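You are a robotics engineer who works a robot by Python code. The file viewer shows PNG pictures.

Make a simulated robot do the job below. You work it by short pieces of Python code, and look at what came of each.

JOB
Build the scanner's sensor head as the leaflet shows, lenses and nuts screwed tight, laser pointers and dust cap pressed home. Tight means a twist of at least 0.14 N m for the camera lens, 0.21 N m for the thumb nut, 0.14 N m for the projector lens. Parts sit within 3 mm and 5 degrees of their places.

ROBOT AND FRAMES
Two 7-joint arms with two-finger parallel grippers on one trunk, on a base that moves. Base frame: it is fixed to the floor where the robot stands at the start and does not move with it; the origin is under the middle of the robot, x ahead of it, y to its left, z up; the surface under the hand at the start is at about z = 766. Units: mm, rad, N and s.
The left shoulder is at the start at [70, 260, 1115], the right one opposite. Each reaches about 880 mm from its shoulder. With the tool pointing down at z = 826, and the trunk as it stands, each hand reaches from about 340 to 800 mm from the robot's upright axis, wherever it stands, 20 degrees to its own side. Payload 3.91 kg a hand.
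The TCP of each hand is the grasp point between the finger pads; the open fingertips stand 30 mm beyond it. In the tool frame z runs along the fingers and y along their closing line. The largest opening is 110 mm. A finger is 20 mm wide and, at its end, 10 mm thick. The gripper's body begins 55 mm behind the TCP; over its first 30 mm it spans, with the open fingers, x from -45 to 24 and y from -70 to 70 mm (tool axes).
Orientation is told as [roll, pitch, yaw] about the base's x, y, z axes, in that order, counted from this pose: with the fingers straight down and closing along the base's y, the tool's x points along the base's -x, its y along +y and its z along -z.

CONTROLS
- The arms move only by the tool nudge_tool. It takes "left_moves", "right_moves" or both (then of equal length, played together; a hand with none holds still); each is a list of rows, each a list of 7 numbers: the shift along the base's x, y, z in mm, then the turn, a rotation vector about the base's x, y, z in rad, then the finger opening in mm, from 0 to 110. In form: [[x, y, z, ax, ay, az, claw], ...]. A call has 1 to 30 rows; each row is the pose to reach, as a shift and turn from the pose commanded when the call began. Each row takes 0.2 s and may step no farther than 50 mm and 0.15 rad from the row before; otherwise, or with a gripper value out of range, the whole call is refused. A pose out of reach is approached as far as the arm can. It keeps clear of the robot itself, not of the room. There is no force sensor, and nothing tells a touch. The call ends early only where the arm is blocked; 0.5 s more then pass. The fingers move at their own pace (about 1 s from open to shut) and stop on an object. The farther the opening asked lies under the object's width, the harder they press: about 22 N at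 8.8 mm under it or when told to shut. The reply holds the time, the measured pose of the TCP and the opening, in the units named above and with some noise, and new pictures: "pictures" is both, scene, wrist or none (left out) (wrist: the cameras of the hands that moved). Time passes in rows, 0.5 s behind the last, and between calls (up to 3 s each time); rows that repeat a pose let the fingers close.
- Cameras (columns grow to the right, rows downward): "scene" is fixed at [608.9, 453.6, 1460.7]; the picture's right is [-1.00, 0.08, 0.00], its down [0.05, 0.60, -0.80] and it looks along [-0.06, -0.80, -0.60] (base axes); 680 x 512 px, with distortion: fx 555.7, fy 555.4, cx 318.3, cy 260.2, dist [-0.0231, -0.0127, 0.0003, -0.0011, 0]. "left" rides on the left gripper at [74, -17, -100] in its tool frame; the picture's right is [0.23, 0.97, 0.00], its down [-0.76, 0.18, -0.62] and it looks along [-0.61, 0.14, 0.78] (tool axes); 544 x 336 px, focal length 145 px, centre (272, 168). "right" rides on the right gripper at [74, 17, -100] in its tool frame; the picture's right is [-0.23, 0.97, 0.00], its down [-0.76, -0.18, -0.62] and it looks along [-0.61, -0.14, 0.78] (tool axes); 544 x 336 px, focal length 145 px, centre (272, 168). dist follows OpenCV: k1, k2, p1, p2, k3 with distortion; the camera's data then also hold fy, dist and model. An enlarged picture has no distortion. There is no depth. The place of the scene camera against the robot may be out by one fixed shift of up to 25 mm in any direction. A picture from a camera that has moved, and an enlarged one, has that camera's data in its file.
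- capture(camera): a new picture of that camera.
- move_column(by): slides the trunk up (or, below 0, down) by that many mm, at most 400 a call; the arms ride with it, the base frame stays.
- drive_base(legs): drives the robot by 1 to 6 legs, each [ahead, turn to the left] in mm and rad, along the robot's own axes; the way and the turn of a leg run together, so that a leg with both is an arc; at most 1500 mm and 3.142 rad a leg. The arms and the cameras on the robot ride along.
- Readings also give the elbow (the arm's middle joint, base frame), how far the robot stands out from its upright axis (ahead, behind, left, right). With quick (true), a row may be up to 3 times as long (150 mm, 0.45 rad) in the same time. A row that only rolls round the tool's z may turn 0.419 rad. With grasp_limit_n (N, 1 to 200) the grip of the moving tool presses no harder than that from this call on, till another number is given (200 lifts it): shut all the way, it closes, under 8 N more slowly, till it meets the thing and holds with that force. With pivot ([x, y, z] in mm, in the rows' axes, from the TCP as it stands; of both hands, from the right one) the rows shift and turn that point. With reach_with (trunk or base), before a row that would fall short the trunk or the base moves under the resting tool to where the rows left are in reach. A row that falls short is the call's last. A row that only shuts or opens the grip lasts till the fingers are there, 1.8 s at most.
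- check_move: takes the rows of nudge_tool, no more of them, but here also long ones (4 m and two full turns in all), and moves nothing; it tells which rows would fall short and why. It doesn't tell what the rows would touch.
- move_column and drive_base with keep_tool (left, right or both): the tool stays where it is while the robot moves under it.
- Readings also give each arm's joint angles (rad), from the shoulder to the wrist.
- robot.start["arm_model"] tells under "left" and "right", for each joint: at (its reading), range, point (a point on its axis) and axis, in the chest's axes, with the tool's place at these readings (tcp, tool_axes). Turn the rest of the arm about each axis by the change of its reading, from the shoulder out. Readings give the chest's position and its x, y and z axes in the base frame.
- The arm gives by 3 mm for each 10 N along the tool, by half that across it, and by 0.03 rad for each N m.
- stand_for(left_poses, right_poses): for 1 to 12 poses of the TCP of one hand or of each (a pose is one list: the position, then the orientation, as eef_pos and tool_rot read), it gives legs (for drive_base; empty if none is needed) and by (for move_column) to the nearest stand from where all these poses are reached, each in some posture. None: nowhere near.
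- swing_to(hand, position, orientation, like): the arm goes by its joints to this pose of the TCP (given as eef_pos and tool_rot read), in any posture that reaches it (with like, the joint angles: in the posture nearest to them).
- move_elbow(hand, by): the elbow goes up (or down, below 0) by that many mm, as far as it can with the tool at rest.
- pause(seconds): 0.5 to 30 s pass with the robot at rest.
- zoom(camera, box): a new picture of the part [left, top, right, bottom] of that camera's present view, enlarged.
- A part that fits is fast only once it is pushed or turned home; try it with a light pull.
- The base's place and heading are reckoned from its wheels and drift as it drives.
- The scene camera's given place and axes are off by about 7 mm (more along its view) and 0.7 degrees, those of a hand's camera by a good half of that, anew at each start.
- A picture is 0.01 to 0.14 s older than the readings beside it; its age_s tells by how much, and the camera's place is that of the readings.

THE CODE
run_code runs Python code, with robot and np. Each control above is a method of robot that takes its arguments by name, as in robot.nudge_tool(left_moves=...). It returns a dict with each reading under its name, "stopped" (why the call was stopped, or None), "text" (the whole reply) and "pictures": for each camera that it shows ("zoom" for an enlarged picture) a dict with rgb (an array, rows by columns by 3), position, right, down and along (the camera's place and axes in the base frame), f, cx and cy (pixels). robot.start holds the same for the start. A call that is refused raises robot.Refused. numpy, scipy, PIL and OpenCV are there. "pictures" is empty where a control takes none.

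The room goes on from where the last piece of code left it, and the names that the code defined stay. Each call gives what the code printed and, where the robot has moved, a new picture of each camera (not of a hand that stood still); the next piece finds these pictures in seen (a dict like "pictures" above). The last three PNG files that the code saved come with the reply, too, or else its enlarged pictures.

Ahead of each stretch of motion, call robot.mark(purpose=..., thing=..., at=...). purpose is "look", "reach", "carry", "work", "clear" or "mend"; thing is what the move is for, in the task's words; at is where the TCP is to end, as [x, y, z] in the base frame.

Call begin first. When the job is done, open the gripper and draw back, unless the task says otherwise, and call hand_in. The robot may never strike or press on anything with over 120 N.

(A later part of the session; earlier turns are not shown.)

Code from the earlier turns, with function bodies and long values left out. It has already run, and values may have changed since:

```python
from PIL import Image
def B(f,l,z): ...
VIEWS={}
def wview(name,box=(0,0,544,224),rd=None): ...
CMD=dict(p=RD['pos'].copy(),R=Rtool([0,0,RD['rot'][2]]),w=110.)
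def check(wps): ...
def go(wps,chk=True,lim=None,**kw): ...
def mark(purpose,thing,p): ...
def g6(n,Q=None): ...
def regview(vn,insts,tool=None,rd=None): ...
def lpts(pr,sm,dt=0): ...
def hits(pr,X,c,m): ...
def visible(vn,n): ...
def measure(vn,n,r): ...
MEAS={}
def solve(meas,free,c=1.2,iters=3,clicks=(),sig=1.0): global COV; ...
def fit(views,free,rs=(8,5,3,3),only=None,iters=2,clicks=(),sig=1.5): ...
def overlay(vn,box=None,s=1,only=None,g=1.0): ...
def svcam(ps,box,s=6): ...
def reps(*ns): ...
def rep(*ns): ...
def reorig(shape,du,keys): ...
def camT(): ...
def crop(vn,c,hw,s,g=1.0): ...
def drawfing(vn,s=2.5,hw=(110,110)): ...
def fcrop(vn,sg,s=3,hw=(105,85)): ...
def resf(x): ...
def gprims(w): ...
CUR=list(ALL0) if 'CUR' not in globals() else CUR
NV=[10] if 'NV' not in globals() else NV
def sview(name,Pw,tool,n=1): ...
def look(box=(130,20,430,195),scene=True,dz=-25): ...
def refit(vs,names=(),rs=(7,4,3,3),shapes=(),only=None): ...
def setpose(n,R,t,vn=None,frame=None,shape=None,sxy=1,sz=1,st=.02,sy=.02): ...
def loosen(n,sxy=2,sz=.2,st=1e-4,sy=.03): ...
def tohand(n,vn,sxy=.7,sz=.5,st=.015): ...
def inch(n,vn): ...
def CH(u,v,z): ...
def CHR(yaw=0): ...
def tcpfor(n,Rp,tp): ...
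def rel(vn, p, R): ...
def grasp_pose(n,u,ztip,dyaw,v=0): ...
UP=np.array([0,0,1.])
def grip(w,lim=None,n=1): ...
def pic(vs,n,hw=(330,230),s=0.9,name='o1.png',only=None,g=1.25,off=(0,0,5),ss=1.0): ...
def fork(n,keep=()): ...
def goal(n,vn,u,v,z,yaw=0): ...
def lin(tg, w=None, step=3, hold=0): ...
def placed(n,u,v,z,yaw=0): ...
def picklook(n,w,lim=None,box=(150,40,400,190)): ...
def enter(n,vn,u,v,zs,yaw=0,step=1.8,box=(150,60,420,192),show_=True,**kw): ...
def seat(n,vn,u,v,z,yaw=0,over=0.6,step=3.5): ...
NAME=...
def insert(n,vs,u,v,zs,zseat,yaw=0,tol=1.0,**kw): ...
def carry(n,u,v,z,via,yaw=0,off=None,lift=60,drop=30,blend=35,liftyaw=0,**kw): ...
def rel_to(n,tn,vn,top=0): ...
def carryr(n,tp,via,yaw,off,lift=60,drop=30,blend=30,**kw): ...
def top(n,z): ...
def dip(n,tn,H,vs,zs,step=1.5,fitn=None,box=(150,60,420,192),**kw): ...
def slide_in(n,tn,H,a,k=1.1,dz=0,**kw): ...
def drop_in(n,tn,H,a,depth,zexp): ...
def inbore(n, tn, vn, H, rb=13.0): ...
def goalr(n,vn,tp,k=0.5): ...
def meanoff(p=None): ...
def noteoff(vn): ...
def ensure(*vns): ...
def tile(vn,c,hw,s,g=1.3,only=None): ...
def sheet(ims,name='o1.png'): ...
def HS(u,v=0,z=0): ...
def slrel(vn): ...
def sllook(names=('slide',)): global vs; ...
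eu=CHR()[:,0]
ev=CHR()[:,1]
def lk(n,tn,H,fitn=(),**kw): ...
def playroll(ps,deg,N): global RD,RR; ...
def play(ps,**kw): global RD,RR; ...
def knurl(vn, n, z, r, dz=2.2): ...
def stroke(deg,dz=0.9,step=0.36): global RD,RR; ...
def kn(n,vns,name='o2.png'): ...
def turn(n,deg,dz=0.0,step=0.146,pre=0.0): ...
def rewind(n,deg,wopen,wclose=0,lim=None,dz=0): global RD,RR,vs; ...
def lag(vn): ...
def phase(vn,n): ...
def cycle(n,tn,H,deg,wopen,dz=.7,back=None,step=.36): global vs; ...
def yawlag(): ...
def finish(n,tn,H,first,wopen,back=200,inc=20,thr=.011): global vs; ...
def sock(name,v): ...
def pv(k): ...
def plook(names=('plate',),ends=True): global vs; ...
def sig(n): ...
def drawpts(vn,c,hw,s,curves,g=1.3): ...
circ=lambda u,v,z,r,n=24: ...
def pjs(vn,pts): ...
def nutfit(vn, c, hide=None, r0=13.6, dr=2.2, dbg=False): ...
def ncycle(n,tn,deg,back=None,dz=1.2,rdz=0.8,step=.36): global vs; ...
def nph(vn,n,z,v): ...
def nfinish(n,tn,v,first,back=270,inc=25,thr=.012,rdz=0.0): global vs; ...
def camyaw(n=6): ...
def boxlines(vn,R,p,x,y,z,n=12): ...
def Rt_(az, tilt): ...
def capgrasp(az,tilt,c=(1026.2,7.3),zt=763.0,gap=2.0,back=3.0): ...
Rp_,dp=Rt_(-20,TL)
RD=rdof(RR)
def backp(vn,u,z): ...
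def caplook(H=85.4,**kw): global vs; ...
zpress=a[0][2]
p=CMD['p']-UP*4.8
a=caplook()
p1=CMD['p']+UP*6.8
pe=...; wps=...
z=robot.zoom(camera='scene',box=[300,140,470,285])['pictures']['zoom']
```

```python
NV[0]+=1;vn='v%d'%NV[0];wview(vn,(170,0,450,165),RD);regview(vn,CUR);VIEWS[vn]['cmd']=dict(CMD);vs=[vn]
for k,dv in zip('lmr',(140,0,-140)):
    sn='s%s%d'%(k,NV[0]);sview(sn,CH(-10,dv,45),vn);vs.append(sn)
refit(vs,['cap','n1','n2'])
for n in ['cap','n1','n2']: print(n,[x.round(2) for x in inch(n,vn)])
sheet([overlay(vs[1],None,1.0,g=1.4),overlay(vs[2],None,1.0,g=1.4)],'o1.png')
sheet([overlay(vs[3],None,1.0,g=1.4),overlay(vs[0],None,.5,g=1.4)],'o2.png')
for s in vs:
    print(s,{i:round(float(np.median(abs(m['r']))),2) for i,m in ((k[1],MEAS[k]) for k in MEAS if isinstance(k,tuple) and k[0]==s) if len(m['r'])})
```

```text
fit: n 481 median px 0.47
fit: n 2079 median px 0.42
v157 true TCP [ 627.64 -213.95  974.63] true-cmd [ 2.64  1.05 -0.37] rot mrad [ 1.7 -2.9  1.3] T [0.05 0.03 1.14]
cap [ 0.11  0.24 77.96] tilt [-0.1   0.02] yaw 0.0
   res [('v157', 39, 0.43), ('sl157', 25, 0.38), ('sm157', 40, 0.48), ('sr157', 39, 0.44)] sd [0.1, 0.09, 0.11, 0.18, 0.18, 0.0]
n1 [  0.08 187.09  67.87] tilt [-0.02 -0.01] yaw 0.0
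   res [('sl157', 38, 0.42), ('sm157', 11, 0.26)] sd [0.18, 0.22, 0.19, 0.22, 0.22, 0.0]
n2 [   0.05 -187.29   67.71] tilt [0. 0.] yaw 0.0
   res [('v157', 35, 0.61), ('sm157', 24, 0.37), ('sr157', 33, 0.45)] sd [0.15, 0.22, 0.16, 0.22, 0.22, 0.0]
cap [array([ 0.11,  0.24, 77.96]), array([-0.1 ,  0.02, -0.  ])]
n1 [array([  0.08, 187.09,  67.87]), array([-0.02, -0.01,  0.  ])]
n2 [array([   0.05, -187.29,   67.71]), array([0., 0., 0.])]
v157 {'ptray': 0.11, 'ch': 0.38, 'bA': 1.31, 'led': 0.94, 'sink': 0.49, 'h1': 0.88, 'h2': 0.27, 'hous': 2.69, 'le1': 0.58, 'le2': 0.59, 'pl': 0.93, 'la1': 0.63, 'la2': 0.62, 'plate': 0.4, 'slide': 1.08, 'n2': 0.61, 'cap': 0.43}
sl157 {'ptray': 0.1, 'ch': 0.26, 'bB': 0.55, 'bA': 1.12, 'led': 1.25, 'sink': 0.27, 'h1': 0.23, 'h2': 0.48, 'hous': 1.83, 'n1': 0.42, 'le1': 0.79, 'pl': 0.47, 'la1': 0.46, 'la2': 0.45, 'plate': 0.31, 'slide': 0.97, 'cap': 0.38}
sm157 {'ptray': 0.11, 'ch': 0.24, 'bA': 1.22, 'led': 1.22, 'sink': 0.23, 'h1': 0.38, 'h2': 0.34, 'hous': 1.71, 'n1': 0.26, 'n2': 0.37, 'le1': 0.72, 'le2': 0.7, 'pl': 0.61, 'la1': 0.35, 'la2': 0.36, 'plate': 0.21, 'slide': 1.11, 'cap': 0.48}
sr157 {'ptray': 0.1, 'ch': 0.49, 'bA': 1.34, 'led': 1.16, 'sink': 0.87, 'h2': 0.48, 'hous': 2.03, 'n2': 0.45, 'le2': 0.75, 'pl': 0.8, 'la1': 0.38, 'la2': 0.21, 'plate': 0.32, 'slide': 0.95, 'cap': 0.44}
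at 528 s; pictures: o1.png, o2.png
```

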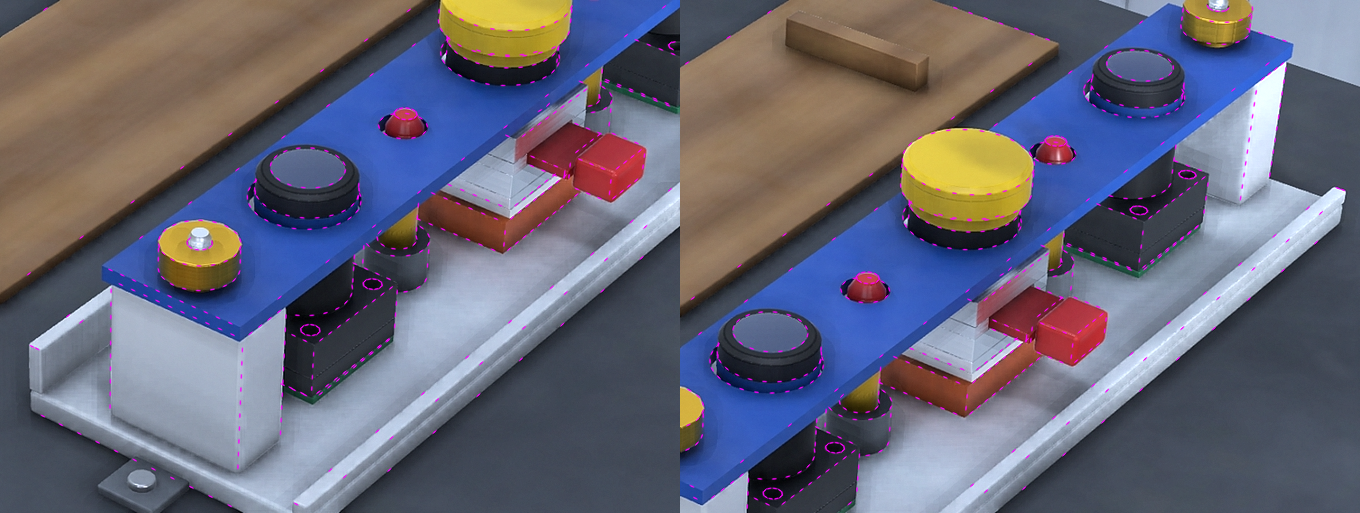

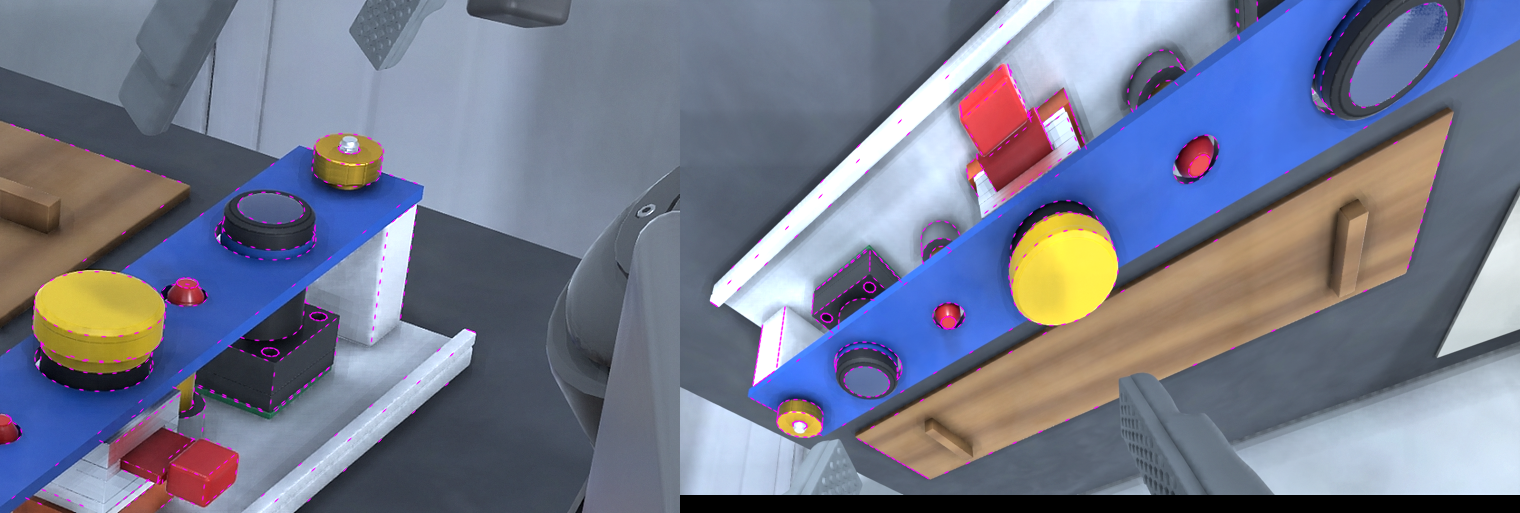

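```python
for n in ['hous','slide','pl','led']: print('before',n,g6(n).round(3))
fork('hous',keep=vs);loosen('hous',sxy=1.5,sz=1,st=.01,sy=.03)
fit(vs,lambda k:k.startswith('hous:'),rs=(6,4,3),only=['hous','slide'])
print('after',g6('hous').round(3))
sheet([tile(vs[2],CH(-25,0,30),(150,110),2.2,only=['hous','slide','led','sink']),tile('sm115',CH(-25,0,30),(150,110),2.2,only=['xx'])],'o1.png')
```

```text
before hous [-0.623 -0.329 18.268  0.    -0.001 -0.015]
before slide [-39.327   0.     14.4     0.      0.      0.   ]
before pl [-0.066  0.158 43.962 -0.    -0.     0.   ]
before led [ 0.18  -0.193 14.755  0.001  0.001  0.   ]
fit: n 193 median px 0.82
after [-0.959  0.041 17.97   0.003 -0.006  0.001]
at 528 s; pictures: o1.png
```

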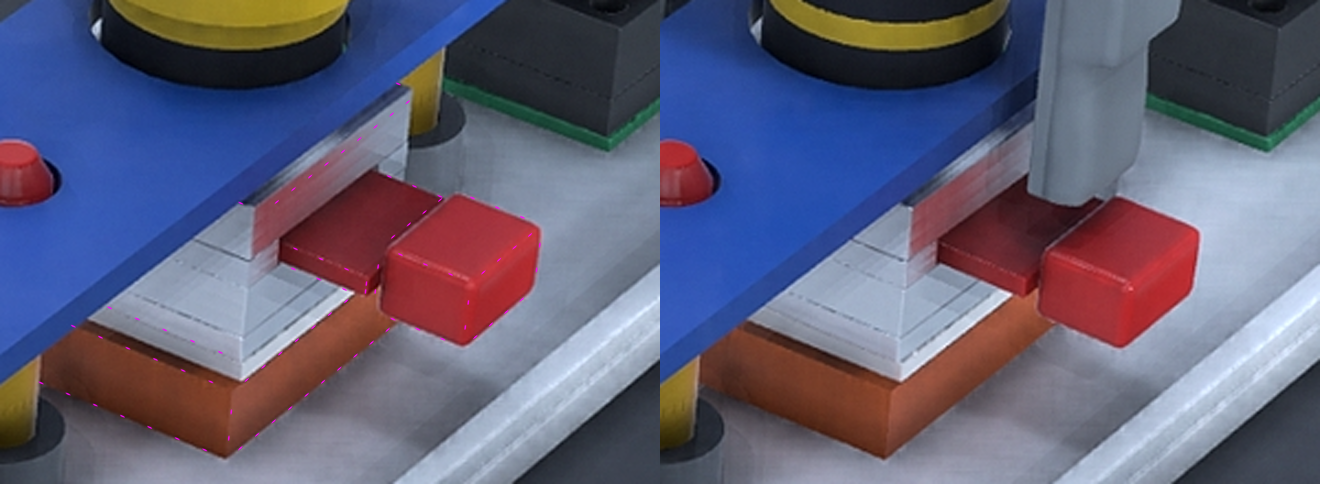

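Request:
hand_in()

```text
Handed in.
```

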